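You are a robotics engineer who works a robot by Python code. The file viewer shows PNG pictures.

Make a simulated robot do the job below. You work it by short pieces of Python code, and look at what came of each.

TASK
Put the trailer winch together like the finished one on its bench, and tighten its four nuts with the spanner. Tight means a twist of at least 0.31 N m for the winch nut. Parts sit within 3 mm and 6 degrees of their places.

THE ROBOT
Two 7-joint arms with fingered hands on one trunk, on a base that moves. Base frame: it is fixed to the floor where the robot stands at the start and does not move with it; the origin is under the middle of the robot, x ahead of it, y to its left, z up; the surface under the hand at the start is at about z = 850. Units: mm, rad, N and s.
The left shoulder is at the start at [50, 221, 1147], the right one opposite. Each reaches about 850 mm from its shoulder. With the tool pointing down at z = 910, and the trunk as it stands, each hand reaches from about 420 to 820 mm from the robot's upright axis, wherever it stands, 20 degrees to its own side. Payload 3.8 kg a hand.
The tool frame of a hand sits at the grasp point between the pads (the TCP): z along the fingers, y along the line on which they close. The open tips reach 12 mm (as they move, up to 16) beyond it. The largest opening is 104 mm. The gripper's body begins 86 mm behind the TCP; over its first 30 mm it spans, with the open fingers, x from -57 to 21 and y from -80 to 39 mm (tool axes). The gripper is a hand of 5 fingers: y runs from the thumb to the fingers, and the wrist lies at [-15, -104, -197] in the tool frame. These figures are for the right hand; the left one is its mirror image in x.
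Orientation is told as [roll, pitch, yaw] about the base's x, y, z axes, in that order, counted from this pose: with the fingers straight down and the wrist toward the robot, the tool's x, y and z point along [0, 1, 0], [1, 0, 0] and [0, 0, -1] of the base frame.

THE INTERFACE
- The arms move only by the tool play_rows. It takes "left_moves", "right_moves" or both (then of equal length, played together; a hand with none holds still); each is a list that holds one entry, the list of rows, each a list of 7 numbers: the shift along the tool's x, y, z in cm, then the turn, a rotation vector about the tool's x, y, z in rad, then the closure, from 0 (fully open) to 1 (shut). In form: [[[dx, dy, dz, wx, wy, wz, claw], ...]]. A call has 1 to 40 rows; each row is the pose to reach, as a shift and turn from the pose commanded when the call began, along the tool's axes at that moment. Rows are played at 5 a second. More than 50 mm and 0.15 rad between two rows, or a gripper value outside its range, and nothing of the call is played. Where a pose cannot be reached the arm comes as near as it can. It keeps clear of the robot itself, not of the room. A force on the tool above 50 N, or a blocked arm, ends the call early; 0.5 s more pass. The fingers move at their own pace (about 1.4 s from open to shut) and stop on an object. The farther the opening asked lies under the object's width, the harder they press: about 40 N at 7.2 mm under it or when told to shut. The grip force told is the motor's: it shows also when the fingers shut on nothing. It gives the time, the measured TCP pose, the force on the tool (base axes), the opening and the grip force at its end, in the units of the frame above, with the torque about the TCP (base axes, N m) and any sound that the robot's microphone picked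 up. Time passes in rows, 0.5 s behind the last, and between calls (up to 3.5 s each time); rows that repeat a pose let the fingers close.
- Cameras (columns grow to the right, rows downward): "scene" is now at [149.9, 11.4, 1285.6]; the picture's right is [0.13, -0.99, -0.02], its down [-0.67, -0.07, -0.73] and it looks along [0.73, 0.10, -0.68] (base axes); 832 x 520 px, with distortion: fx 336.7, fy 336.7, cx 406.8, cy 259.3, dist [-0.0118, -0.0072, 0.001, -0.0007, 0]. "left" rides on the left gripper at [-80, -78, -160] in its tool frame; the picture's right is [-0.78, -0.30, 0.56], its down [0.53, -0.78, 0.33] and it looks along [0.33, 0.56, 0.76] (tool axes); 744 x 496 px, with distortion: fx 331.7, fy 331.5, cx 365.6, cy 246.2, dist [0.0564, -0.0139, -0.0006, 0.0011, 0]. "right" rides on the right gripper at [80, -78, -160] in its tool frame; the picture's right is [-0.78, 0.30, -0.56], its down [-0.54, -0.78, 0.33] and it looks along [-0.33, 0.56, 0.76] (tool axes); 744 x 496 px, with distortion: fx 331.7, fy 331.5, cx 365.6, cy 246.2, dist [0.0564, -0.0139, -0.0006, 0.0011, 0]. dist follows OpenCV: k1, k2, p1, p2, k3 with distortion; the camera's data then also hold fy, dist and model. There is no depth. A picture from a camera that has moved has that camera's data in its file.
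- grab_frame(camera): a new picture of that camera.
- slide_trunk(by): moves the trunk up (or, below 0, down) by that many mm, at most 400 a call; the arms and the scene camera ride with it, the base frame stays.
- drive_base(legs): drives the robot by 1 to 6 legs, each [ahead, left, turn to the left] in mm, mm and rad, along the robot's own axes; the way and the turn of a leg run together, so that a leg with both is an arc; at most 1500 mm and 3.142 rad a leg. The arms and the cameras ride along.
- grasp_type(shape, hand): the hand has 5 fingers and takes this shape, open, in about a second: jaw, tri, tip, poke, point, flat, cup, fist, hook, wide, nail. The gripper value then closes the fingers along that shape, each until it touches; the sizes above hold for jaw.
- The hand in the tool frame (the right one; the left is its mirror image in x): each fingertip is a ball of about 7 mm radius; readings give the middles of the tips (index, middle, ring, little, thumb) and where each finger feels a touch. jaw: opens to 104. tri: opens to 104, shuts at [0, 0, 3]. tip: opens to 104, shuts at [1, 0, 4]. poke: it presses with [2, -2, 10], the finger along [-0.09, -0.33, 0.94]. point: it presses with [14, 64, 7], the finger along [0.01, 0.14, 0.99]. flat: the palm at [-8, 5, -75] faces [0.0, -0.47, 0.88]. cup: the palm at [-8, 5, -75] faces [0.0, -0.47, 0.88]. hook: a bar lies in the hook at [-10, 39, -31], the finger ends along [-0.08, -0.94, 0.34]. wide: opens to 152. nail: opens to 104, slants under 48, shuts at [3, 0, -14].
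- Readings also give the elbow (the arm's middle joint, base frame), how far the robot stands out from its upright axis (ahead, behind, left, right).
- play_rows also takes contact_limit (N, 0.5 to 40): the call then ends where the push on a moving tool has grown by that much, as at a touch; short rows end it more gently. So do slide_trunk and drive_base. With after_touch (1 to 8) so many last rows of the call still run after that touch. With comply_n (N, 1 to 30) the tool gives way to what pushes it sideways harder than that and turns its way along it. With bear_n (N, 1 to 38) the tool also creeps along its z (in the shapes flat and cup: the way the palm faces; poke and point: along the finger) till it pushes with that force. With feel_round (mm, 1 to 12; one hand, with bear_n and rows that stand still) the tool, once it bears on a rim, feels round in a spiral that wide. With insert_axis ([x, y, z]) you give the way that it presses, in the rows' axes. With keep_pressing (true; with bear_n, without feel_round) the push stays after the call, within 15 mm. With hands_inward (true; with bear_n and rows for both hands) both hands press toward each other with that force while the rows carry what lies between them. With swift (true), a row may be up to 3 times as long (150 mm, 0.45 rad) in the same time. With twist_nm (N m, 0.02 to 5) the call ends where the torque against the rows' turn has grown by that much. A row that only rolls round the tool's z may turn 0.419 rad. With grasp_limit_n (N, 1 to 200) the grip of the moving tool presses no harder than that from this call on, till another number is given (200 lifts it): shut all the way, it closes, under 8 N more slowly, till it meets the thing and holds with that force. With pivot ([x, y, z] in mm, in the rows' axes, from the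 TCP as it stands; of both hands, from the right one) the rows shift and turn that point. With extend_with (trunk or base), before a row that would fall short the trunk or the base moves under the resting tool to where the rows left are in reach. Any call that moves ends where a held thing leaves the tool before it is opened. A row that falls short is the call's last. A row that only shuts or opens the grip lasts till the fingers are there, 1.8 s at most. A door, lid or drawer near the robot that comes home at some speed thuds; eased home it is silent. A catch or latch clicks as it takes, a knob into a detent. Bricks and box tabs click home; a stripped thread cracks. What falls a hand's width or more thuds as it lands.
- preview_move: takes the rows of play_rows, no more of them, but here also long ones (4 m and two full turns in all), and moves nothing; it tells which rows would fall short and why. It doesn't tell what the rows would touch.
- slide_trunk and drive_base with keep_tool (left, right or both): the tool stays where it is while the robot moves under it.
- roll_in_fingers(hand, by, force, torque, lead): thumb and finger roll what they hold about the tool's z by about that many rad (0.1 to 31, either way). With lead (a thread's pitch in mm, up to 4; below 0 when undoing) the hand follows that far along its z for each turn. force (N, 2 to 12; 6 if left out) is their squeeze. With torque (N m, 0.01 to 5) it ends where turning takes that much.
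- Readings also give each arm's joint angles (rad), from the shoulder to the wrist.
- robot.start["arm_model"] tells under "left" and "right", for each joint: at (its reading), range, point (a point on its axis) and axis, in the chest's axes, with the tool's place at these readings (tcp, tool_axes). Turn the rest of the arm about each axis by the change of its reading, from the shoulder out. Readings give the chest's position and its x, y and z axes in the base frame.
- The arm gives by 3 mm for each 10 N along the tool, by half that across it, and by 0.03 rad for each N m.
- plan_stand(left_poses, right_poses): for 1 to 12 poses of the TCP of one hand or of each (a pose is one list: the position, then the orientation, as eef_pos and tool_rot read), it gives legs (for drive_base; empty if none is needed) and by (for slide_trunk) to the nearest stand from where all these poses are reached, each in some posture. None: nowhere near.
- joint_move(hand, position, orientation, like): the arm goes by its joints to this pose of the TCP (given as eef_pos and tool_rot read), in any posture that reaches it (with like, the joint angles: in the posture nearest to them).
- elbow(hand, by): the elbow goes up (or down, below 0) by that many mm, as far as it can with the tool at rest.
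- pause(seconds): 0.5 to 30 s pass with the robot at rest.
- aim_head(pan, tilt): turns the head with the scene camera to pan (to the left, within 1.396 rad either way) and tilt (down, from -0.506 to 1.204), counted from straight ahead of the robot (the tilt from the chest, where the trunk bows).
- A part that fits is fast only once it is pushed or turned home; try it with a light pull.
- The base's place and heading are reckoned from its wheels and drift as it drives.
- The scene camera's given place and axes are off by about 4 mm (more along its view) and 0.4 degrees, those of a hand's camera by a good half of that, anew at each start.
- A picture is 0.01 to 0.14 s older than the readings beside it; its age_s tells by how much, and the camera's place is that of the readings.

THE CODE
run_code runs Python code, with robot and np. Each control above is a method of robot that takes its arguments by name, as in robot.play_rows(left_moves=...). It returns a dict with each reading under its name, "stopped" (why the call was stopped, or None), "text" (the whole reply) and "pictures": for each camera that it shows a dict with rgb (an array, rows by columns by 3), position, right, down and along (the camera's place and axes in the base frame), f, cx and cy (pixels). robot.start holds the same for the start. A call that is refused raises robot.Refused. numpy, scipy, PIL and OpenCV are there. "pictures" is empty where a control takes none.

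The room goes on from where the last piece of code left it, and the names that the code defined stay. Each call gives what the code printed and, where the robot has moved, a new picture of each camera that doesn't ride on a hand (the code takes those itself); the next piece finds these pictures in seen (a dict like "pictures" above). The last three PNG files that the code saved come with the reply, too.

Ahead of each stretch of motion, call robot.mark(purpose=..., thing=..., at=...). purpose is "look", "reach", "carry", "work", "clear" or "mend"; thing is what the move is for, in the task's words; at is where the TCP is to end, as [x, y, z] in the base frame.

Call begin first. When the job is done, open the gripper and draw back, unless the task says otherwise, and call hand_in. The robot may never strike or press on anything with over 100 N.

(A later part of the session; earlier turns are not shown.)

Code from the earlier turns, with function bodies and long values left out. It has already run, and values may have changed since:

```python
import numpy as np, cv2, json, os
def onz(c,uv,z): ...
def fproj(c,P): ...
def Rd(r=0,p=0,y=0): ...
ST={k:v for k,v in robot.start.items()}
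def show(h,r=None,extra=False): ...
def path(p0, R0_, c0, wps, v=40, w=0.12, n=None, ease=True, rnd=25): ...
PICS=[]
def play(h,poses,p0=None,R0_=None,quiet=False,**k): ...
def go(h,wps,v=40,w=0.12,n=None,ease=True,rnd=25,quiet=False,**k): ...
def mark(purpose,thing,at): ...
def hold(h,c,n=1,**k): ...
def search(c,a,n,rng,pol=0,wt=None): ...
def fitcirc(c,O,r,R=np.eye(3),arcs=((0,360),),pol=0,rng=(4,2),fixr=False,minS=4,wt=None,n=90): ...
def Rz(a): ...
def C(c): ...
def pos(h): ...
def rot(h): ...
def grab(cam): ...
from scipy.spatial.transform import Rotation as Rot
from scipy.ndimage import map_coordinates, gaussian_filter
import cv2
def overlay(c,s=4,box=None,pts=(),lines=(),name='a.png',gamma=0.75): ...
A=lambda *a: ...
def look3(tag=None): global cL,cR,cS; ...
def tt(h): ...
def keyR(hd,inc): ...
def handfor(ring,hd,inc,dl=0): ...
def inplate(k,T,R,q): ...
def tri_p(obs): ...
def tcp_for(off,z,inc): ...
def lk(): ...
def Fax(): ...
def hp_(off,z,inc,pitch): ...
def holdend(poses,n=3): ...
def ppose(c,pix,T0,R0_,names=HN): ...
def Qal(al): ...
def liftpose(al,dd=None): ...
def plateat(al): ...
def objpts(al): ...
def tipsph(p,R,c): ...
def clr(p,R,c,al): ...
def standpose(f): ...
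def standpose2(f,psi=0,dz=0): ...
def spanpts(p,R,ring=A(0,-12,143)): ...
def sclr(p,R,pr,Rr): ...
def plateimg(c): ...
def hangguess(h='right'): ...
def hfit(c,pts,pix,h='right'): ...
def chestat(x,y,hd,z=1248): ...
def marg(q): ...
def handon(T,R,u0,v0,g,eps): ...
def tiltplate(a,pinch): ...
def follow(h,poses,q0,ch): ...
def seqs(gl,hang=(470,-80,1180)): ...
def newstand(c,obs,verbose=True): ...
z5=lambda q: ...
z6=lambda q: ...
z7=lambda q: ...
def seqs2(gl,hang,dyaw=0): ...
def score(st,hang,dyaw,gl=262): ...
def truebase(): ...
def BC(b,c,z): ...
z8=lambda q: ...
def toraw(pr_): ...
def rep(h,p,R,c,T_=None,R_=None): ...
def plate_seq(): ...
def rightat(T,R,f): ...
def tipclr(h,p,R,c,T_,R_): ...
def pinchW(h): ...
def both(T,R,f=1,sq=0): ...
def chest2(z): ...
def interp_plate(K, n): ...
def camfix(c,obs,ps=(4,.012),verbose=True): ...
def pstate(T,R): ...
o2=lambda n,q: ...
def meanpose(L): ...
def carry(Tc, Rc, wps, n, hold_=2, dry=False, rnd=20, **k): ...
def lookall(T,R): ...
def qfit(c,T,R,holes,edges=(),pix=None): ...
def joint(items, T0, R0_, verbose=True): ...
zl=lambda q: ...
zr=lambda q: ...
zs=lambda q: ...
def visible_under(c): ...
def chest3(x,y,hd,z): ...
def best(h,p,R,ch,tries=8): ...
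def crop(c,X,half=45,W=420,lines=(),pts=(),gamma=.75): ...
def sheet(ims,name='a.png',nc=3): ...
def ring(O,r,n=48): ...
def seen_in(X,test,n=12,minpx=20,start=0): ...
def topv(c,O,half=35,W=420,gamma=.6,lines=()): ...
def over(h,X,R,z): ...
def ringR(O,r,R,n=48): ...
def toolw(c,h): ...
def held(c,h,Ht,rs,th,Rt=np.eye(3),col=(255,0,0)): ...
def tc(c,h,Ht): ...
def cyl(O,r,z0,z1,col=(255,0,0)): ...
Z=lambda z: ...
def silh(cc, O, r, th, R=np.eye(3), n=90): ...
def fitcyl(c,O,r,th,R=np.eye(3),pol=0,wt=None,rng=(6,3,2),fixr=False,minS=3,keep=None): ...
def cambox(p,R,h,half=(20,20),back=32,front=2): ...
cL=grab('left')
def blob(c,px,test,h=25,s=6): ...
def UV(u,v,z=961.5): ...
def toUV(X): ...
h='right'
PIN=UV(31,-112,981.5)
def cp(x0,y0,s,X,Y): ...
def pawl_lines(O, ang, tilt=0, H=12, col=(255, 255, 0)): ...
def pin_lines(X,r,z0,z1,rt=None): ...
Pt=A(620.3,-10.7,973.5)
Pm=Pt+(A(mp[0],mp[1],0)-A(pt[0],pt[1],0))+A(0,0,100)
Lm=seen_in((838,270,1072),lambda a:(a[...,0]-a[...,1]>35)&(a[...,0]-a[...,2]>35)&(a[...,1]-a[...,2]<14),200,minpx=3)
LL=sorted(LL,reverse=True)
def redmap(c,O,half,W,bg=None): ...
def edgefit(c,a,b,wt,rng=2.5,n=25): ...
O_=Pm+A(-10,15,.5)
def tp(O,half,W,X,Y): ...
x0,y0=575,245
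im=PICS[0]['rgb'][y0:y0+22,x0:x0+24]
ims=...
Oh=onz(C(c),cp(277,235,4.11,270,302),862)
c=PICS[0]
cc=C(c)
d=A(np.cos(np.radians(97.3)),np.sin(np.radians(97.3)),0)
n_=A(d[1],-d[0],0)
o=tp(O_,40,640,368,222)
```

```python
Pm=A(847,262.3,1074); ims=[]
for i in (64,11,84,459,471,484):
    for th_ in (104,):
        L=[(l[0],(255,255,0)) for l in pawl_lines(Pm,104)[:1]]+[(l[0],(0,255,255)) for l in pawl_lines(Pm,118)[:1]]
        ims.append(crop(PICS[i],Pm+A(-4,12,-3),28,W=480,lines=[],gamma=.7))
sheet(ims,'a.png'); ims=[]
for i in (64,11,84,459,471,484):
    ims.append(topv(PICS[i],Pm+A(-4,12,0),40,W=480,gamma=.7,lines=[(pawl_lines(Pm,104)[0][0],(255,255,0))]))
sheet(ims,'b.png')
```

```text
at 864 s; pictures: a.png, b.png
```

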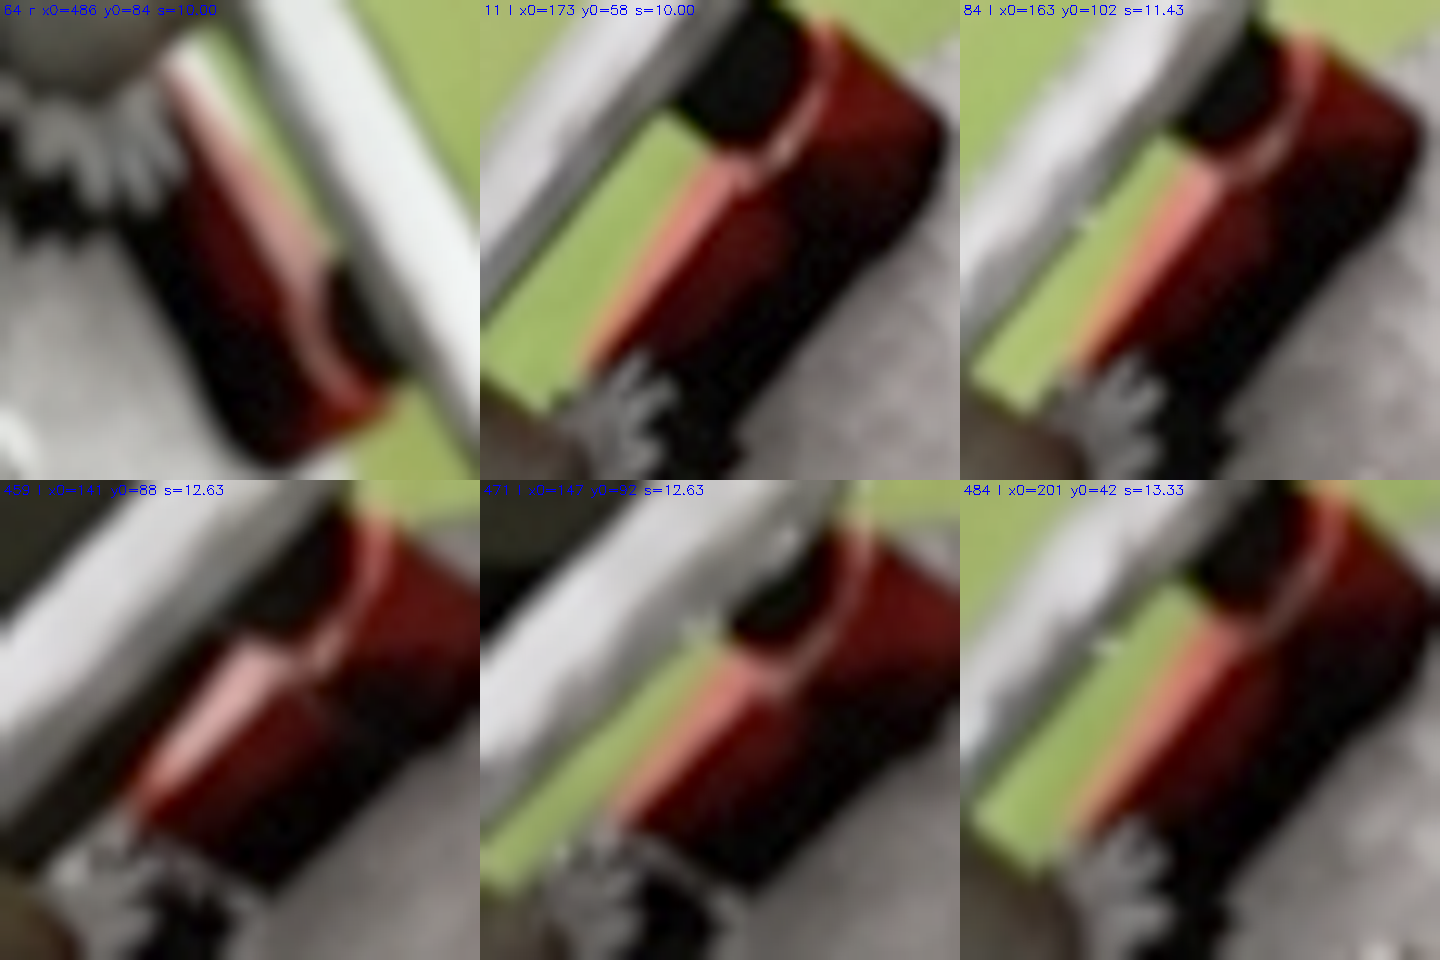

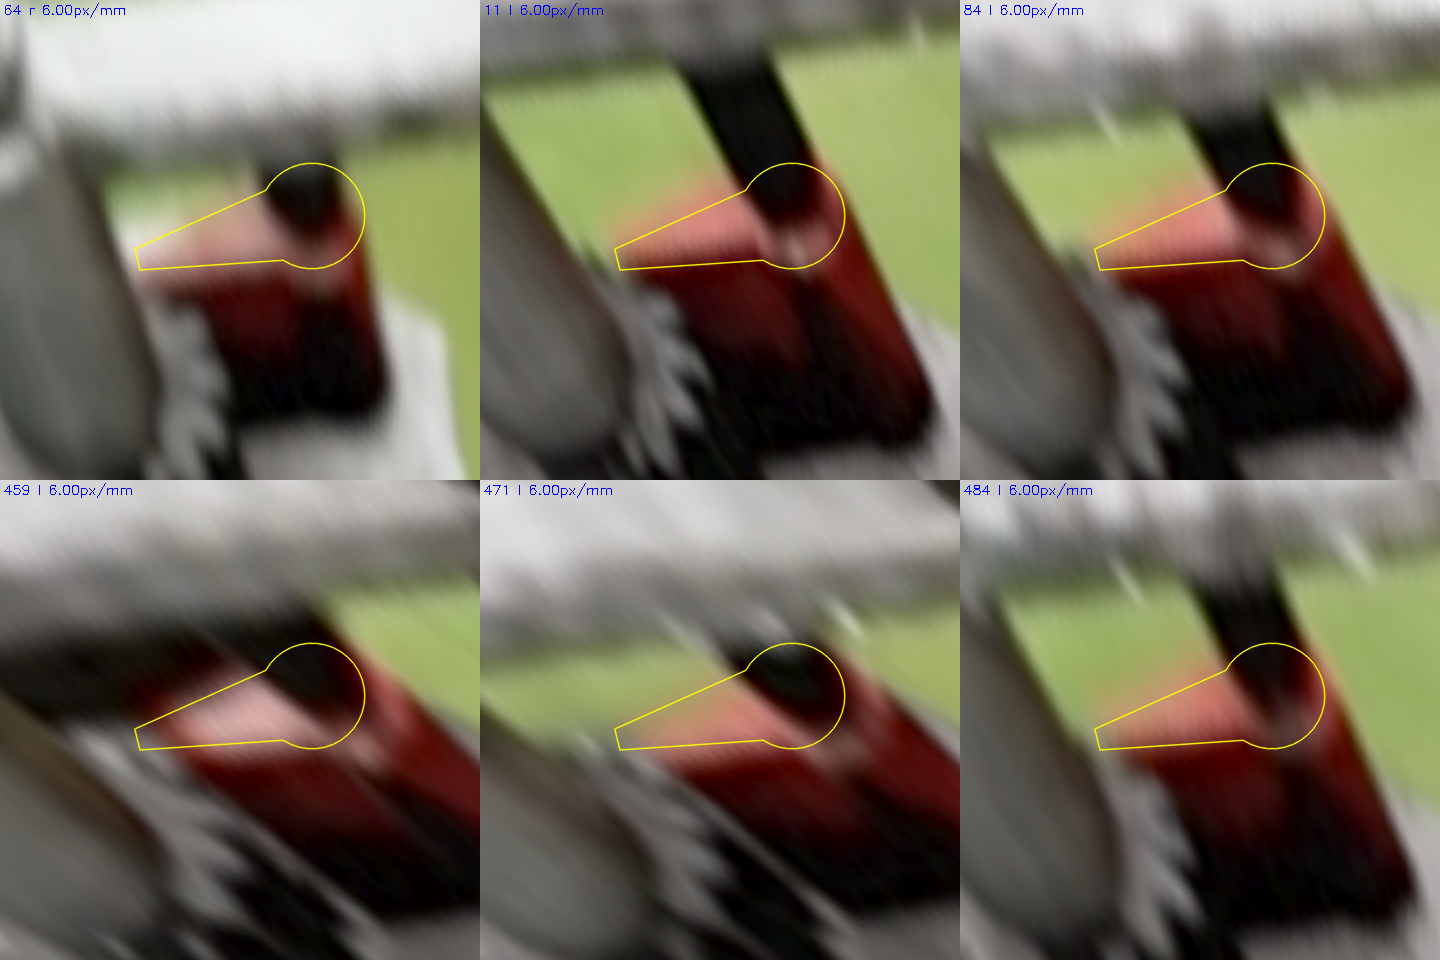

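```python
p=pos(h); R=rot(h); cpt=p+R@A(2,-1.2,0); mark('work','red pawl',p)
rows=[]
for a in (-3,-7.5,-10.5,-11):
    R2=Rz(np.radians(a))@R; rows.append((cpt-R2@A(2,-1.2,0)+A(0,0,0.5),R2,1))
r=play(h,rows); cR=grab('right')
sheet([topv(cR,A(605,10,973.5),35,W=600,lines=pawl_lines(Pt,106)[::2])],nc=1)
```

```text
right t 865.4 pos [639.4, -4.2, 953.8] rot [ 0.2 -0.2 15.7] F [-1.7, -0.4, 0.2] T [0.0, -0.02, 0.02] w 12.2 g 6.4 stopped None
   | right_touch: [[2.3, 8.4, -12.2], -, -, -, [2.4, -10.5, -13.9]]
   | right joints allow a turn about the tool's z of: [1.745, -2.443]
at 865 s; pictures: scene, a.png
```

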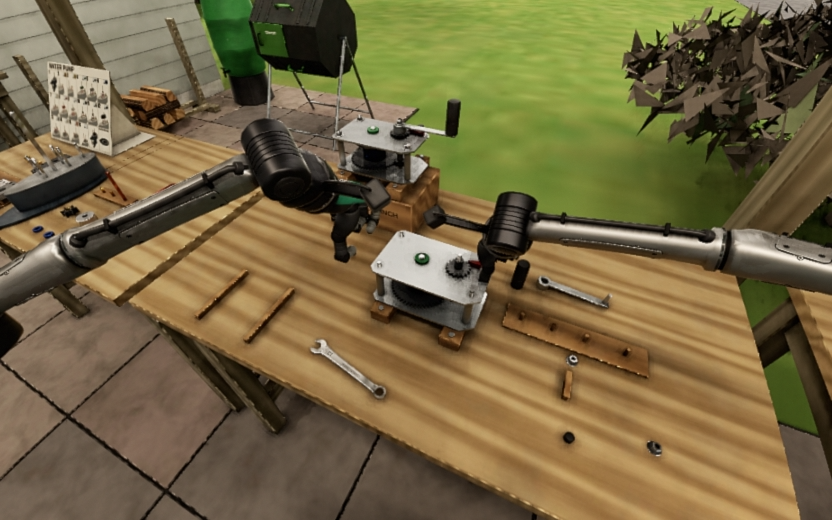

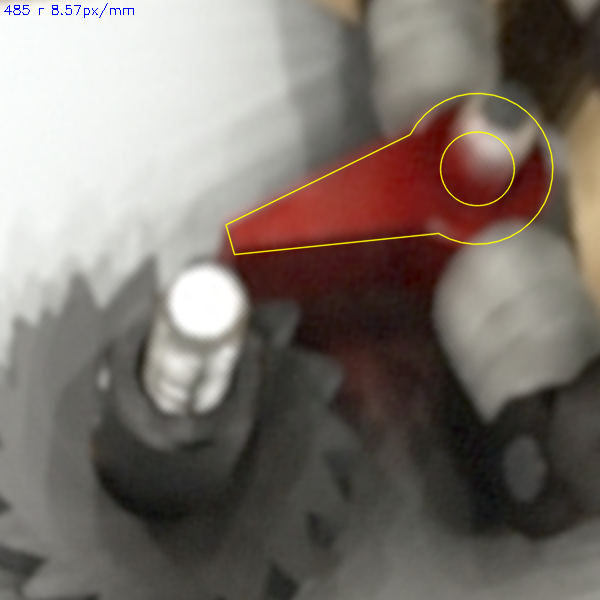

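```python
p=pos(h); R=rot(h); Rc=Rd(0,0,78); CP=A(459.1,-238.4,860); tg=over(h,CP,Rc,876)
mark('clear','red pawl',p+A(0,0,40))
r=play(h,[(p+A(-.7,0,.5),R,.8),(p+A(-.7,0,1.5),R,.74),(p+A(-.7,0,10),R,.74),(p+A(-.7,0,28),R,.74)],quiet=True)
cR=grab('right'); a1=topv(cR,A(605,10,973.5),35,W=500,lines=pawl_lines(Pt,106)[::2])
mark('reach','black cap',over(h,CP,Rc,843))
r=go(h,[(p+A(-8,-25,55),Rd(0,0,25),.74),(A(490,-205,975),Rd(0,0,68),.76),(tg+A(0,0,30),Rc,.76),(tg,Rc,.76)],v=36,rnd=30); show(h,None,True)
look3()
t=np.array(ST[h+'_fingertips']); T=[pos(h)+rot(h)@x for x in t[[0,4]]]
O,rr,s=fitcyl(cR,A(459.1,-238.4,855.5),6.5,10,pol=1,rng=(6,3,2)); print(O,rr,s,'tool',rot(h).T@(O-pos(h)))
sheet([a1,crop(cR,(459,-238,868),35,W=500,gamma=.5,lines=[(silh(C(cR),O,rr,10)[0],(255,0,0))]+[(ring(x,7),(0,0,255)) for x in T]+[(ring(A(x[0],x[1],857),7),(255,255,0)) for x in T]),crop(cR,O,14,W=500,gamma=.4)])
```

```text
right t 870.5 pos [481.9, -228.8, 875.2] rot [ 0.2  0.1 78.7] F [0.1, -0.4, -0.1] T [0.0, -0.02, 0.01] w 26.2 g 0.1 stopped None
   | right joints allow a turn about the tool's z of: [0.0, 0.0]
right t 870.5 pos [481.9, -228.8, 875.2] rot [ 0.2  0.1 78.7] F [0.1, -0.4, -0.1] T [0.0, -0.02, 0.01] w 26.2 g 0.1 stopped None
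   | right joints allow a turn about the tool's z of: [0.0, 0.0]
   tips [[1.3, 20.1, -13.5], [-8.5, -4.5, -45.8], [-25.4, -6.7, -56.3], [-36.2, -7.5, -61.8], [2.2, -20.5, -15.2]] q [1.403, 1.518, -2.093, 2.244, 1.126, -0.393, -0.091]
[ 456.8  -239.45  855.5 ] 6.966784449898346 (90, 84, 0.17) tool [ 5.54 -2.59 19.72]
at 871 s; pictures: scene, a.png
```

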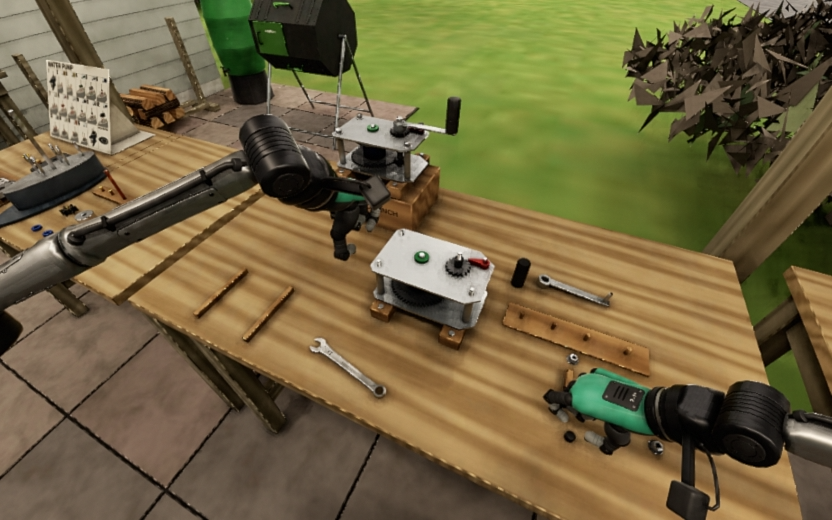

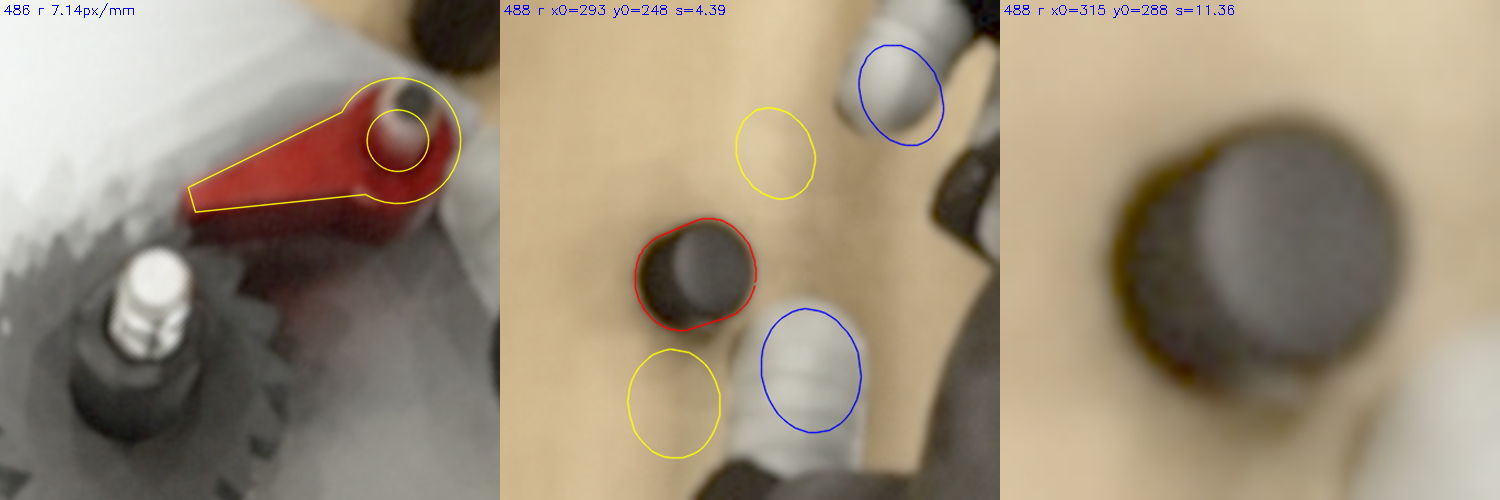

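```python
p=A(O[0],O[1],0)-Rc@A(4.4,-1.6,0)
r=play(h,[(A(p[0],p[1],z),Rc,.76) for z in (870,864,858,853,849,846,843.5,841.5,839.5)],contact_limit=3)
r=hold(h,1,6,grasp_limit_n=7,bear_n=3); print(ST[h+'_fingertips'],pos(h))
c0=grab(h); p_,R=toolw(c0,h)
sheet([crop(c0,p_+R@A(3,-1,-13),22,W=600,gamma=.45,lines=held(c0,h,A(4.5,-1.5,-17.5),(6.7,),10.5))],nc=1)
```

```text
right t 873.0 pos [480.4, -228.0, 842.9] rot [ 0.1  0.1 78.7] F [-0.2, 0.0, 2.1] T [0.01, 0.02, -0.03] w 24.9 g 0.1 stopped stopped in row 9 (right hand): the force on the tool changed by as much as was asked; the commanded pose now lies on the row's line, as far along as the tool got
   | right_touch: [[5.5, 15.7, -7.4], -, -, -, -]
   | right joints allow a turn about the tool's z of: [0.0, 0.0]
   | stopped in row 9 (right hand): the force on the tool changed by as much as was asked; the commanded pose now lies on the row's line, as far along as the tool got
right t 875.7 pos [480.1, -228.8, 843.3] rot [ 0.2 -0.1 78.6] F [-0.1, 0.0, 2.1] T [0.02, 0.01, 0.02] w 11.0 g 7.2 stopped None
   | left_mean force: [0.0, 0.12, 0.14]
   | right_mean force: [0.71, -0.62, 3.26]
   | right_touch: [[4.0, 8.0, -12.5], -, -, -, [3.2, -8.1, -14.9]]
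   | right joints allow a turn about the tool's z of: [0.0, 0.0]
[[2.8, 10.7, -14.3], [-8.2, -1.9, -58.0], [-25.1, -4.1, -66.0], [-37.5, -6.3, -69.7], [3.3, -14.3, -15.6]] [ 461.02 -238.04  843.3 ]
at 876 s; pictures: scene, a.png
```

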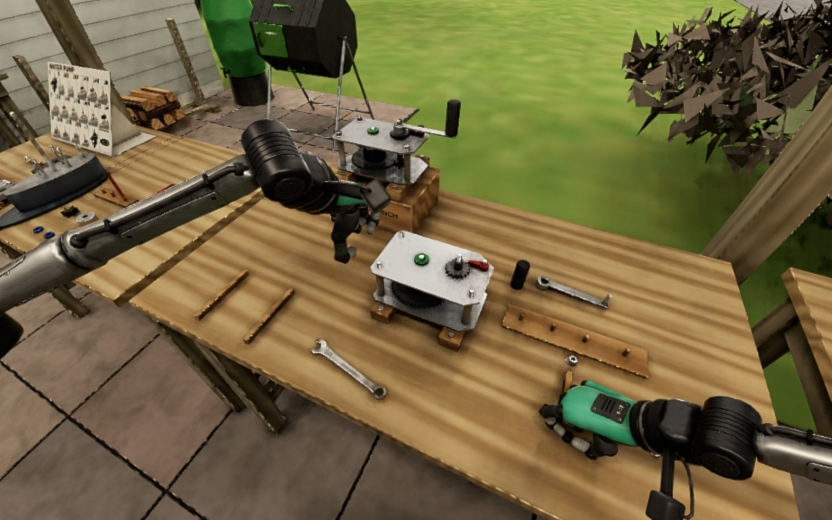

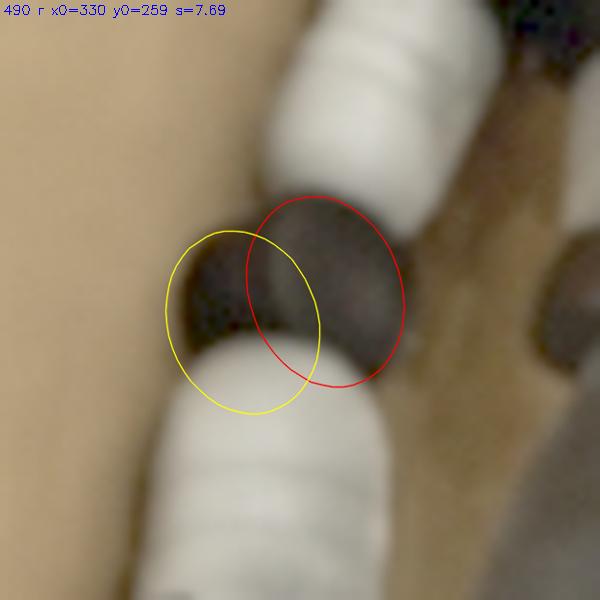

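```python
Rq=Rd(0,0,20); PINr=A(620.7,-13.3,981.5); tgt=A(PINr[0],PINr[1],0)-Rq@A(3,-.7,0); tgt[2]=996
mark('carry','black cap',tgt-A(0,0,29))
p=pos(h); R=rot(h)
rows=[(p+A(0,0,dz),R,1) for dz in (3,9,17)]+path(p+A(0,0,17),R,1,[(p+A(25,20,90),Rd(0,0,72),1),(A(570,-100,1015),Rd(0,0,38),1),(tgt+A(-8,-12,12),Rq,1),(tgt,Rq,1)],v=32,rnd=30)
r=play(h,rows); print(tt(h),pos(h))
look3(); p_,R=toolw(cR,h)
L=held(cR,h,A(4,-1,-17.5),(6.7,),10.5)+pin_lines(Pt,4,973.5,981.5,3.3)
sheet([crop(cR,PIN+A(0,0,15),24,W=500,gamma=.6,lines=L),crop(cL,PIN+A(0,0,15),32,W=500,gamma=.6,lines=L),crop(cS,PIN+A(0,0,15),40,W=500,lines=L)])
```

```text
right t 879.5 pos [637.2, -5.1, 996.6] rot [-0.2 -0.1 21. ] F [-0.1, -0.1, 0.0] T [0.04, 0.03, -0.02] w 10.4 g 7.1 stopped None
   | right_touch: [[3.2, 6.9, -14.7], -, -, -, [3.9, -8.1, -15.6]]
   | right joints allow a turn about the tool's z of: [2.094, -2.443]
[3.2, 6.9, -14.7] None [3.9, -8.1, -15.6] [621.29 -16.6  996.6 ]
at 880 s; pictures: scene, a.png
```

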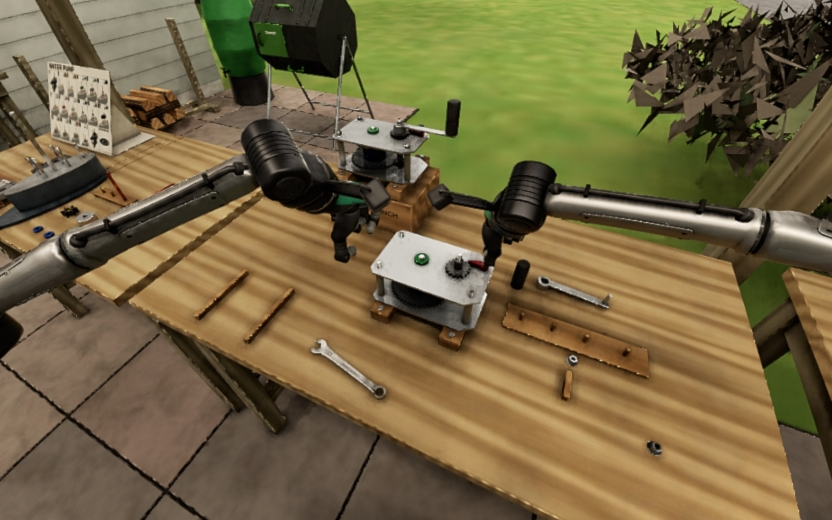

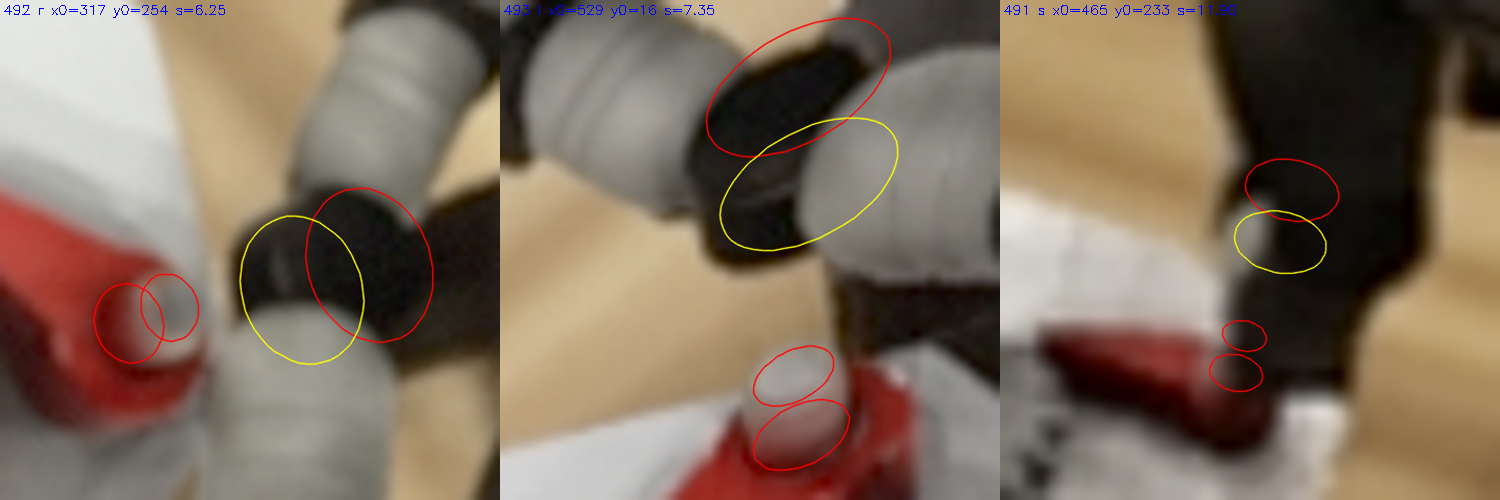

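```python
def capl(c,M,ang,H=10.5,r=6.7):
    Rt=Rot.from_euler('y',ang,degrees=True).as_matrix(); return held(c,h,M-Rt[:,2]*H/2,(r,),H,Rt)
Xc=p_+R@A(4,-1,-12)
ims=[crop(cR,Xc,16,W=480,gamma=.4),crop(cL,Xc,22,W=480,gamma=.4),crop(c0,tc(c0,h,A(4,-1,-12)),16,W=480,gamma=.4)]
ims+=[crop(cR,Xc,16,W=480,gamma=.4,lines=capl(cR,A(5,-.8,-12.2),-20)),crop(cL,Xc,22,W=480,gamma=.4,lines=capl(cR,A(5,-.8,-12.2),-20)),crop(cS,Xc,30,W=480,gamma=.4,lines=capl(cR,A(5,-.8,-12.2),-20))]
sheet(ims)
```

```text
at 880 s; pictures: a.png
```

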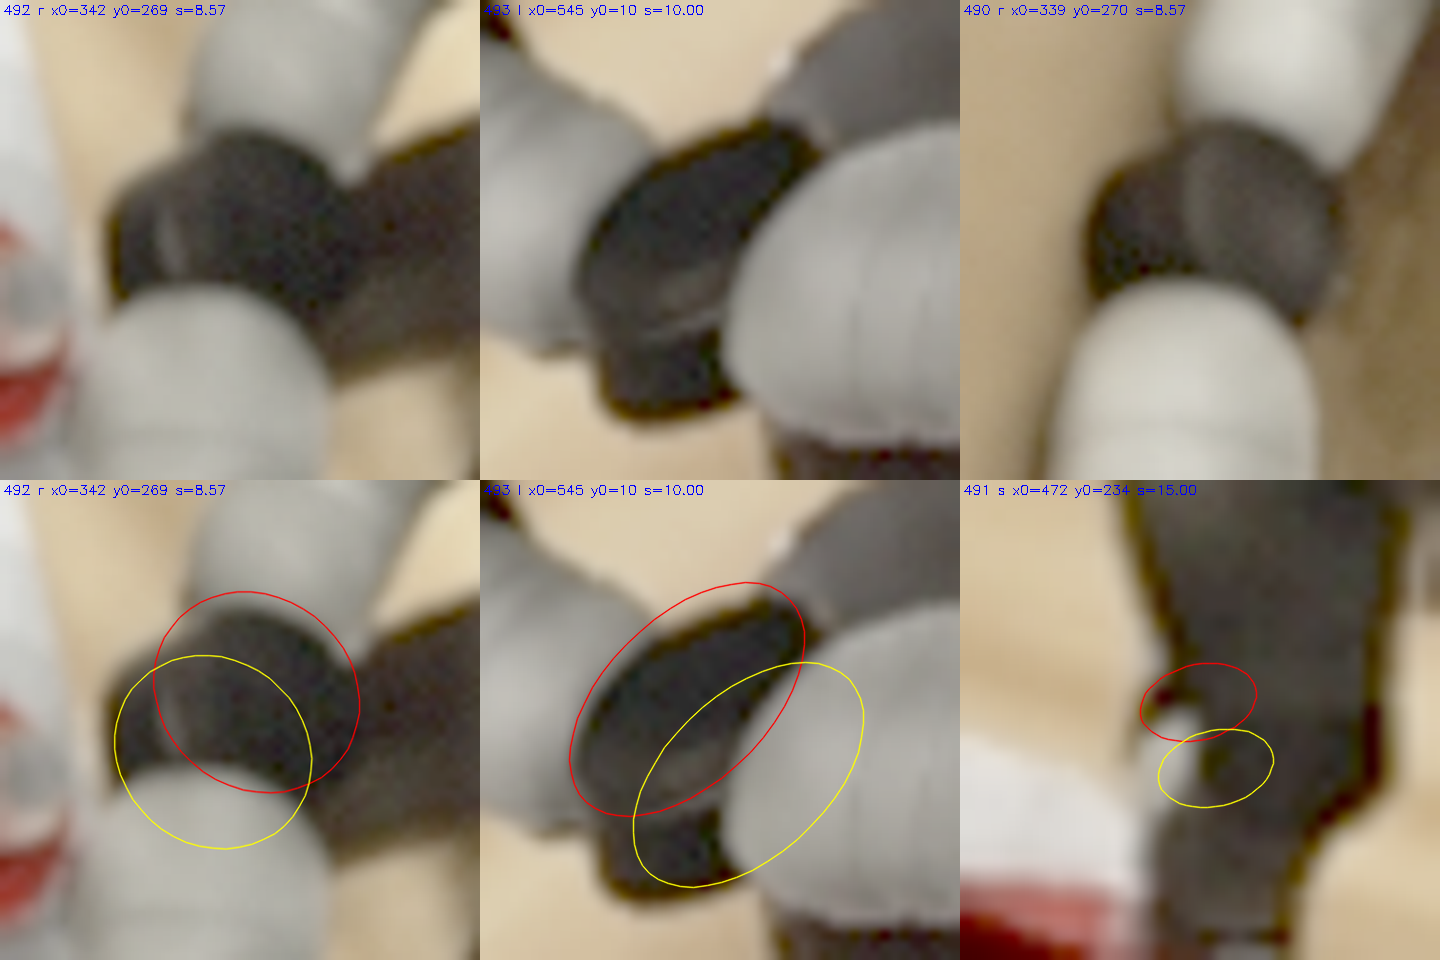

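```python
sheet([crop(cR,Pt+A(0,0,5),14,W=500,gamma=.8),crop(cL,Pt+A(0,0,5),18,W=500,gamma=.8)],nc=2)
O1,r1,s=fitcyl(cR,p_+R@A(4.3,-1,-12),6.7,10,pol=1,fixr=True,rng=(3,2,2),keep=lambda D:np.abs(D@R[:,1])<.75); print('cap R',O1,s,R.T@(O1-p_))
O2,r2,s=fitcyl(cL,O1+A(-1.5,1.5,0),6.7,10,pol=1,fixr=True,rng=(3,2,2),keep=lambda D:(D@R[:,1])>-.5); print('cap L',O2,s)
for k in (cR,cL):
    print(k['cam'],fitcirc(k,Pt,8.8,arcs=((20,60),(160,380)),wt=np.array((-1,1,0)),rng=(3,2)))
```

```text
cap R [ 618.34  -12.1  1008.58] (27, 24, 0.16) [  5.2  -1.2 -12. ]
cap L [ 618.27  -11.11 1008.58] (60, 55, 0.26)
right (array([620.17, -11.84, 973.5 ]), np.float64(8.959262605381452), (54, 48, 0.3))
left (array([618.93, -10.5 , 973.5 ]), np.float64(9.100918210372235), (52, 37, 0.42))
at 880 s; pictures: a.png
```

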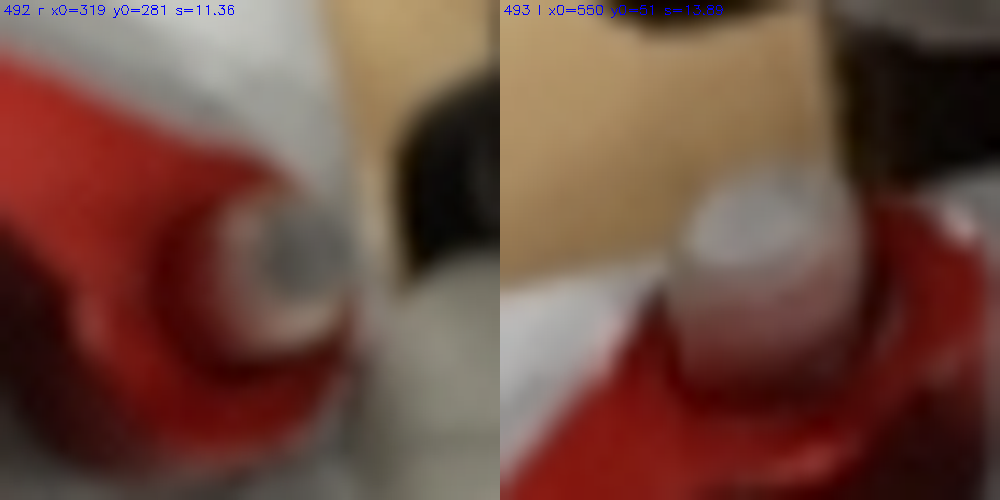

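```python
t2=A(622.5,-16.3,0)
r=play(h,[(A(t2[0],t2[1],z),Rq,1) for z in (989,983,978,975,972,969.5,967.5,965.5,964)],contact_limit=3); print(pos(h),tt(h))
look3(); L=pin_lines(A(620,-11.5,0),6.7,973.5,984)
sheet([crop(cR,PIN,26,W=500,gamma=.5,lines=L),crop(cL,PIN,30,W=500,gamma=.5,lines=L),crop(cS,PIN,45,W=500)])
```

```text
right t 882.2 pos [637.8, -3.0, 964.3] rot [-0.1 -0.1 21.1] F [0.3, -0.3, 0.6] T [0.02, -0.04, -0.01] w 10.5 g 6.7 stopped stopped in row 9 (right hand): the force on the tool changed by as much as was asked; the commanded pose now lies on the row's line, as far along as the tool got
   | right_touch: [[3.4, 6.7, -13.6], -, -, -, [3.7, -8.2, -15.4]]
   | right joints allow a turn about the tool's z of: [1.92, -2.269]
   | stopped in row 9 (right hand): the force on the tool changed by as much as was asked; the commanded pose now lies on the row's line, as far along as the tool got
[621.92 -14.51 964.3 ] [3.4, 6.7, -13.6] None [3.7, -8.2, -15.4]
at 882 s; pictures: scene, a.png
```

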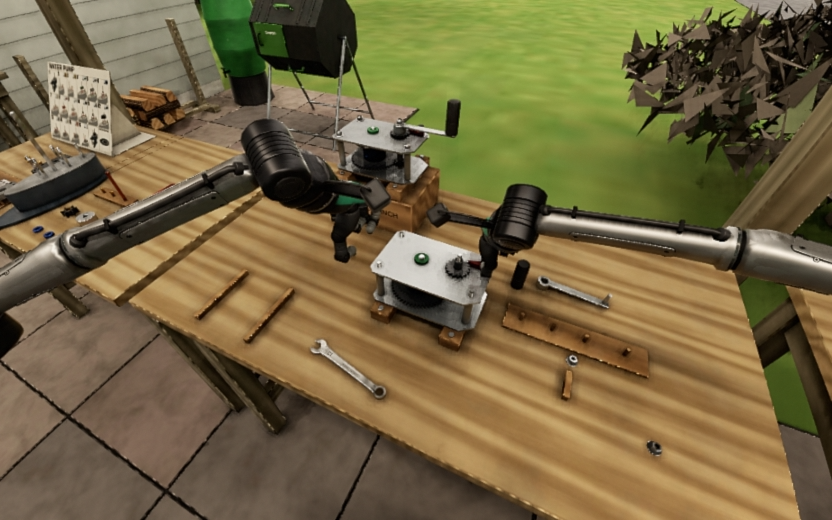

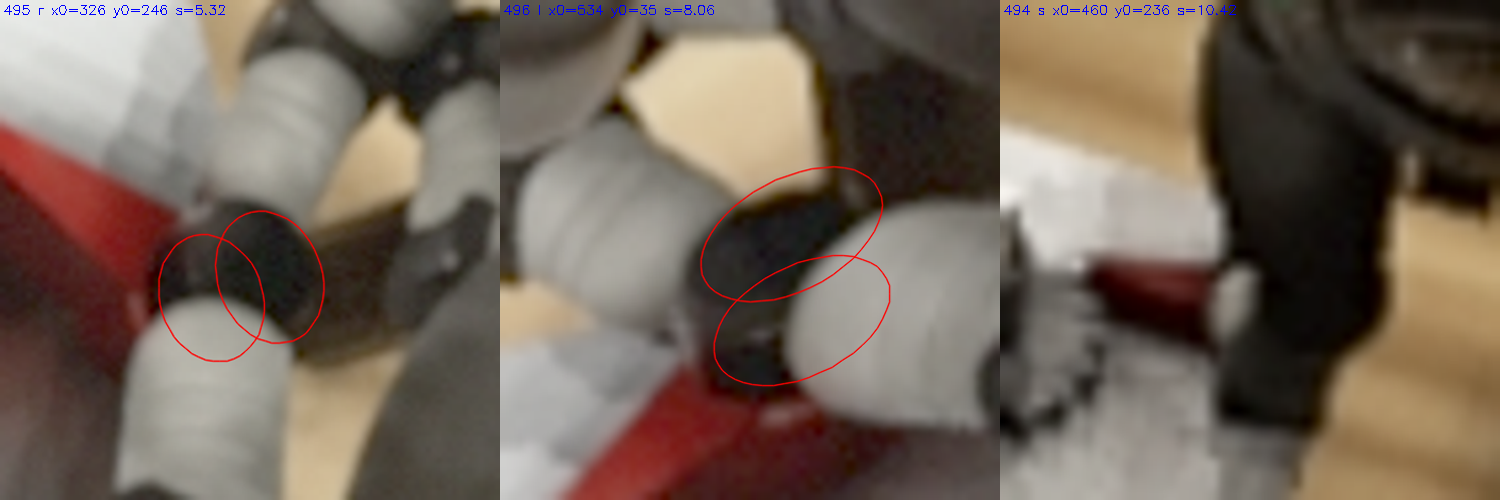

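```python
p=pos(h); R=rot(h); mark('work','black cap',p+A(0,0,11))
q=p+R@A(-.5,0,0)
r=play(h,[(p+A(0,0,.8),R,.80),(p+A(0,0,3),R,.78),(p+A(0,0,11),R,.78),(q+A(0,0,16),R,.8),(q+A(0,0,17),R,.9),(q+A(0,0,16),R,.97),(q+A(0,0,14),R,.97)]); print(pos(h),ST[h+'_fingertips'])
cL=grab('left'); a1=crop(cL,PIN,24,W=500,gamma=.5,lines=L)
r=hold(h,.97,8,bear_n=16); print(pos(h),tt(h))
cL=grab('left'); cR=grab('right')
sheet([a1,crop(cL,PIN,24,W=500,gamma=.5,lines=L),crop(cR,PIN,26,W=500,gamma=.5,lines=L)])
```

```text
right t 884.9 pos [638.1, -3.3, 978.3] rot [-0.1 -0.1 21.1] F [-0.6, -0.2, 0.2] T [-0.02, -0.04, 0.02] w 6.2 g 6.7 stopped None
   | right joints allow a turn about the tool's z of: [1.92, -2.443]
[622.22 -14.81 978.3 ] [[3.0, 8.9, -13.1], [-7.8, -3.6, -48.6], [-25.2, -6.9, -56.3], [-37.2, -7.9, -62.2], [1.5, -10.1, -14.0]]
right t 887.0 pos [638.8, -2.5, 958.2] rot [ 0.1 -0.6 21.1] F [0.7, -1.8, 13.1] T [0.08, 0.04, -0.1] w 8.2 g 5.2 stopped None
   | left_mean force: [-0.01, -0.07, -0.05]
   | right_mean force: [0.46, -0.71, 6.33]
   | right_touch: [[7.1, 4.1, -9.8], -, -, -, [1.0, -4.2, -8.6]]
   | right joints allow a turn about the tool's z of: [1.92, -2.269]
   | heard: snap
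[622.93 -14.02 958.2 ] [7.1, 4.1, -9.8] None [1.0, -4.2, -8.6]
at 887 s; pictures: scene, a.png
```

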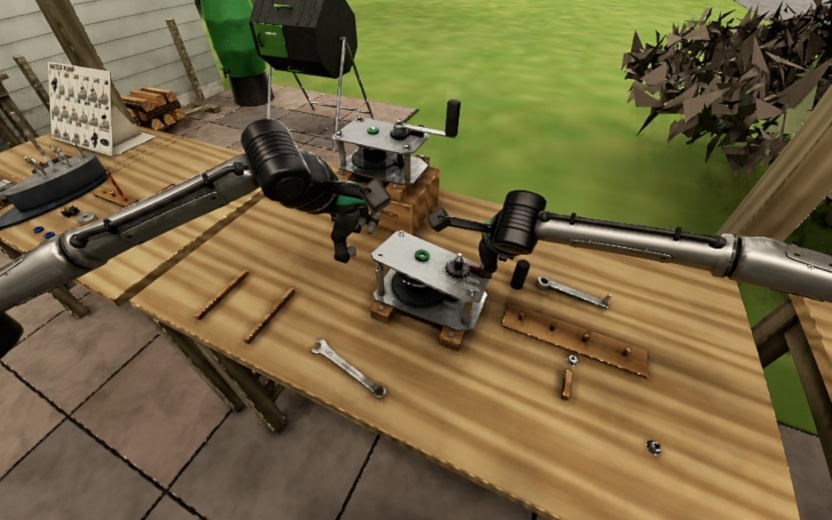

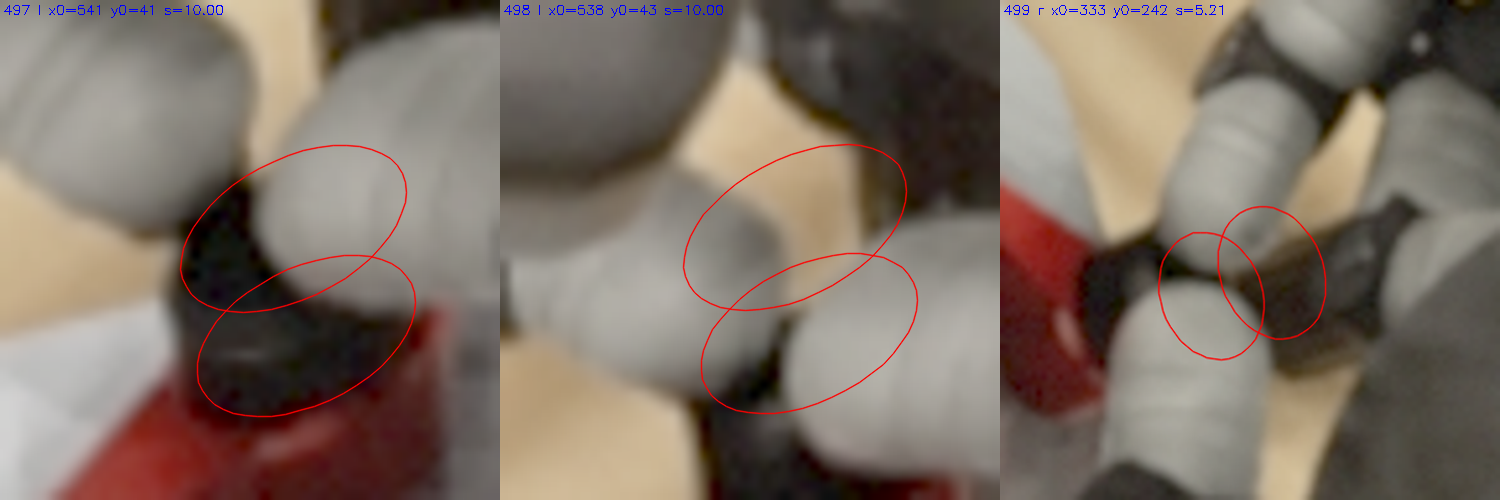

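```python
look3(); overlay(C(cS),6,box=(350,215,530,350),name='a.png'); overlay(C(cL),2,name='b.png'); overlay(C(cR),2,name='c.png')
```

```text
at 887 s; pictures: a.png, b.png, c.png
```

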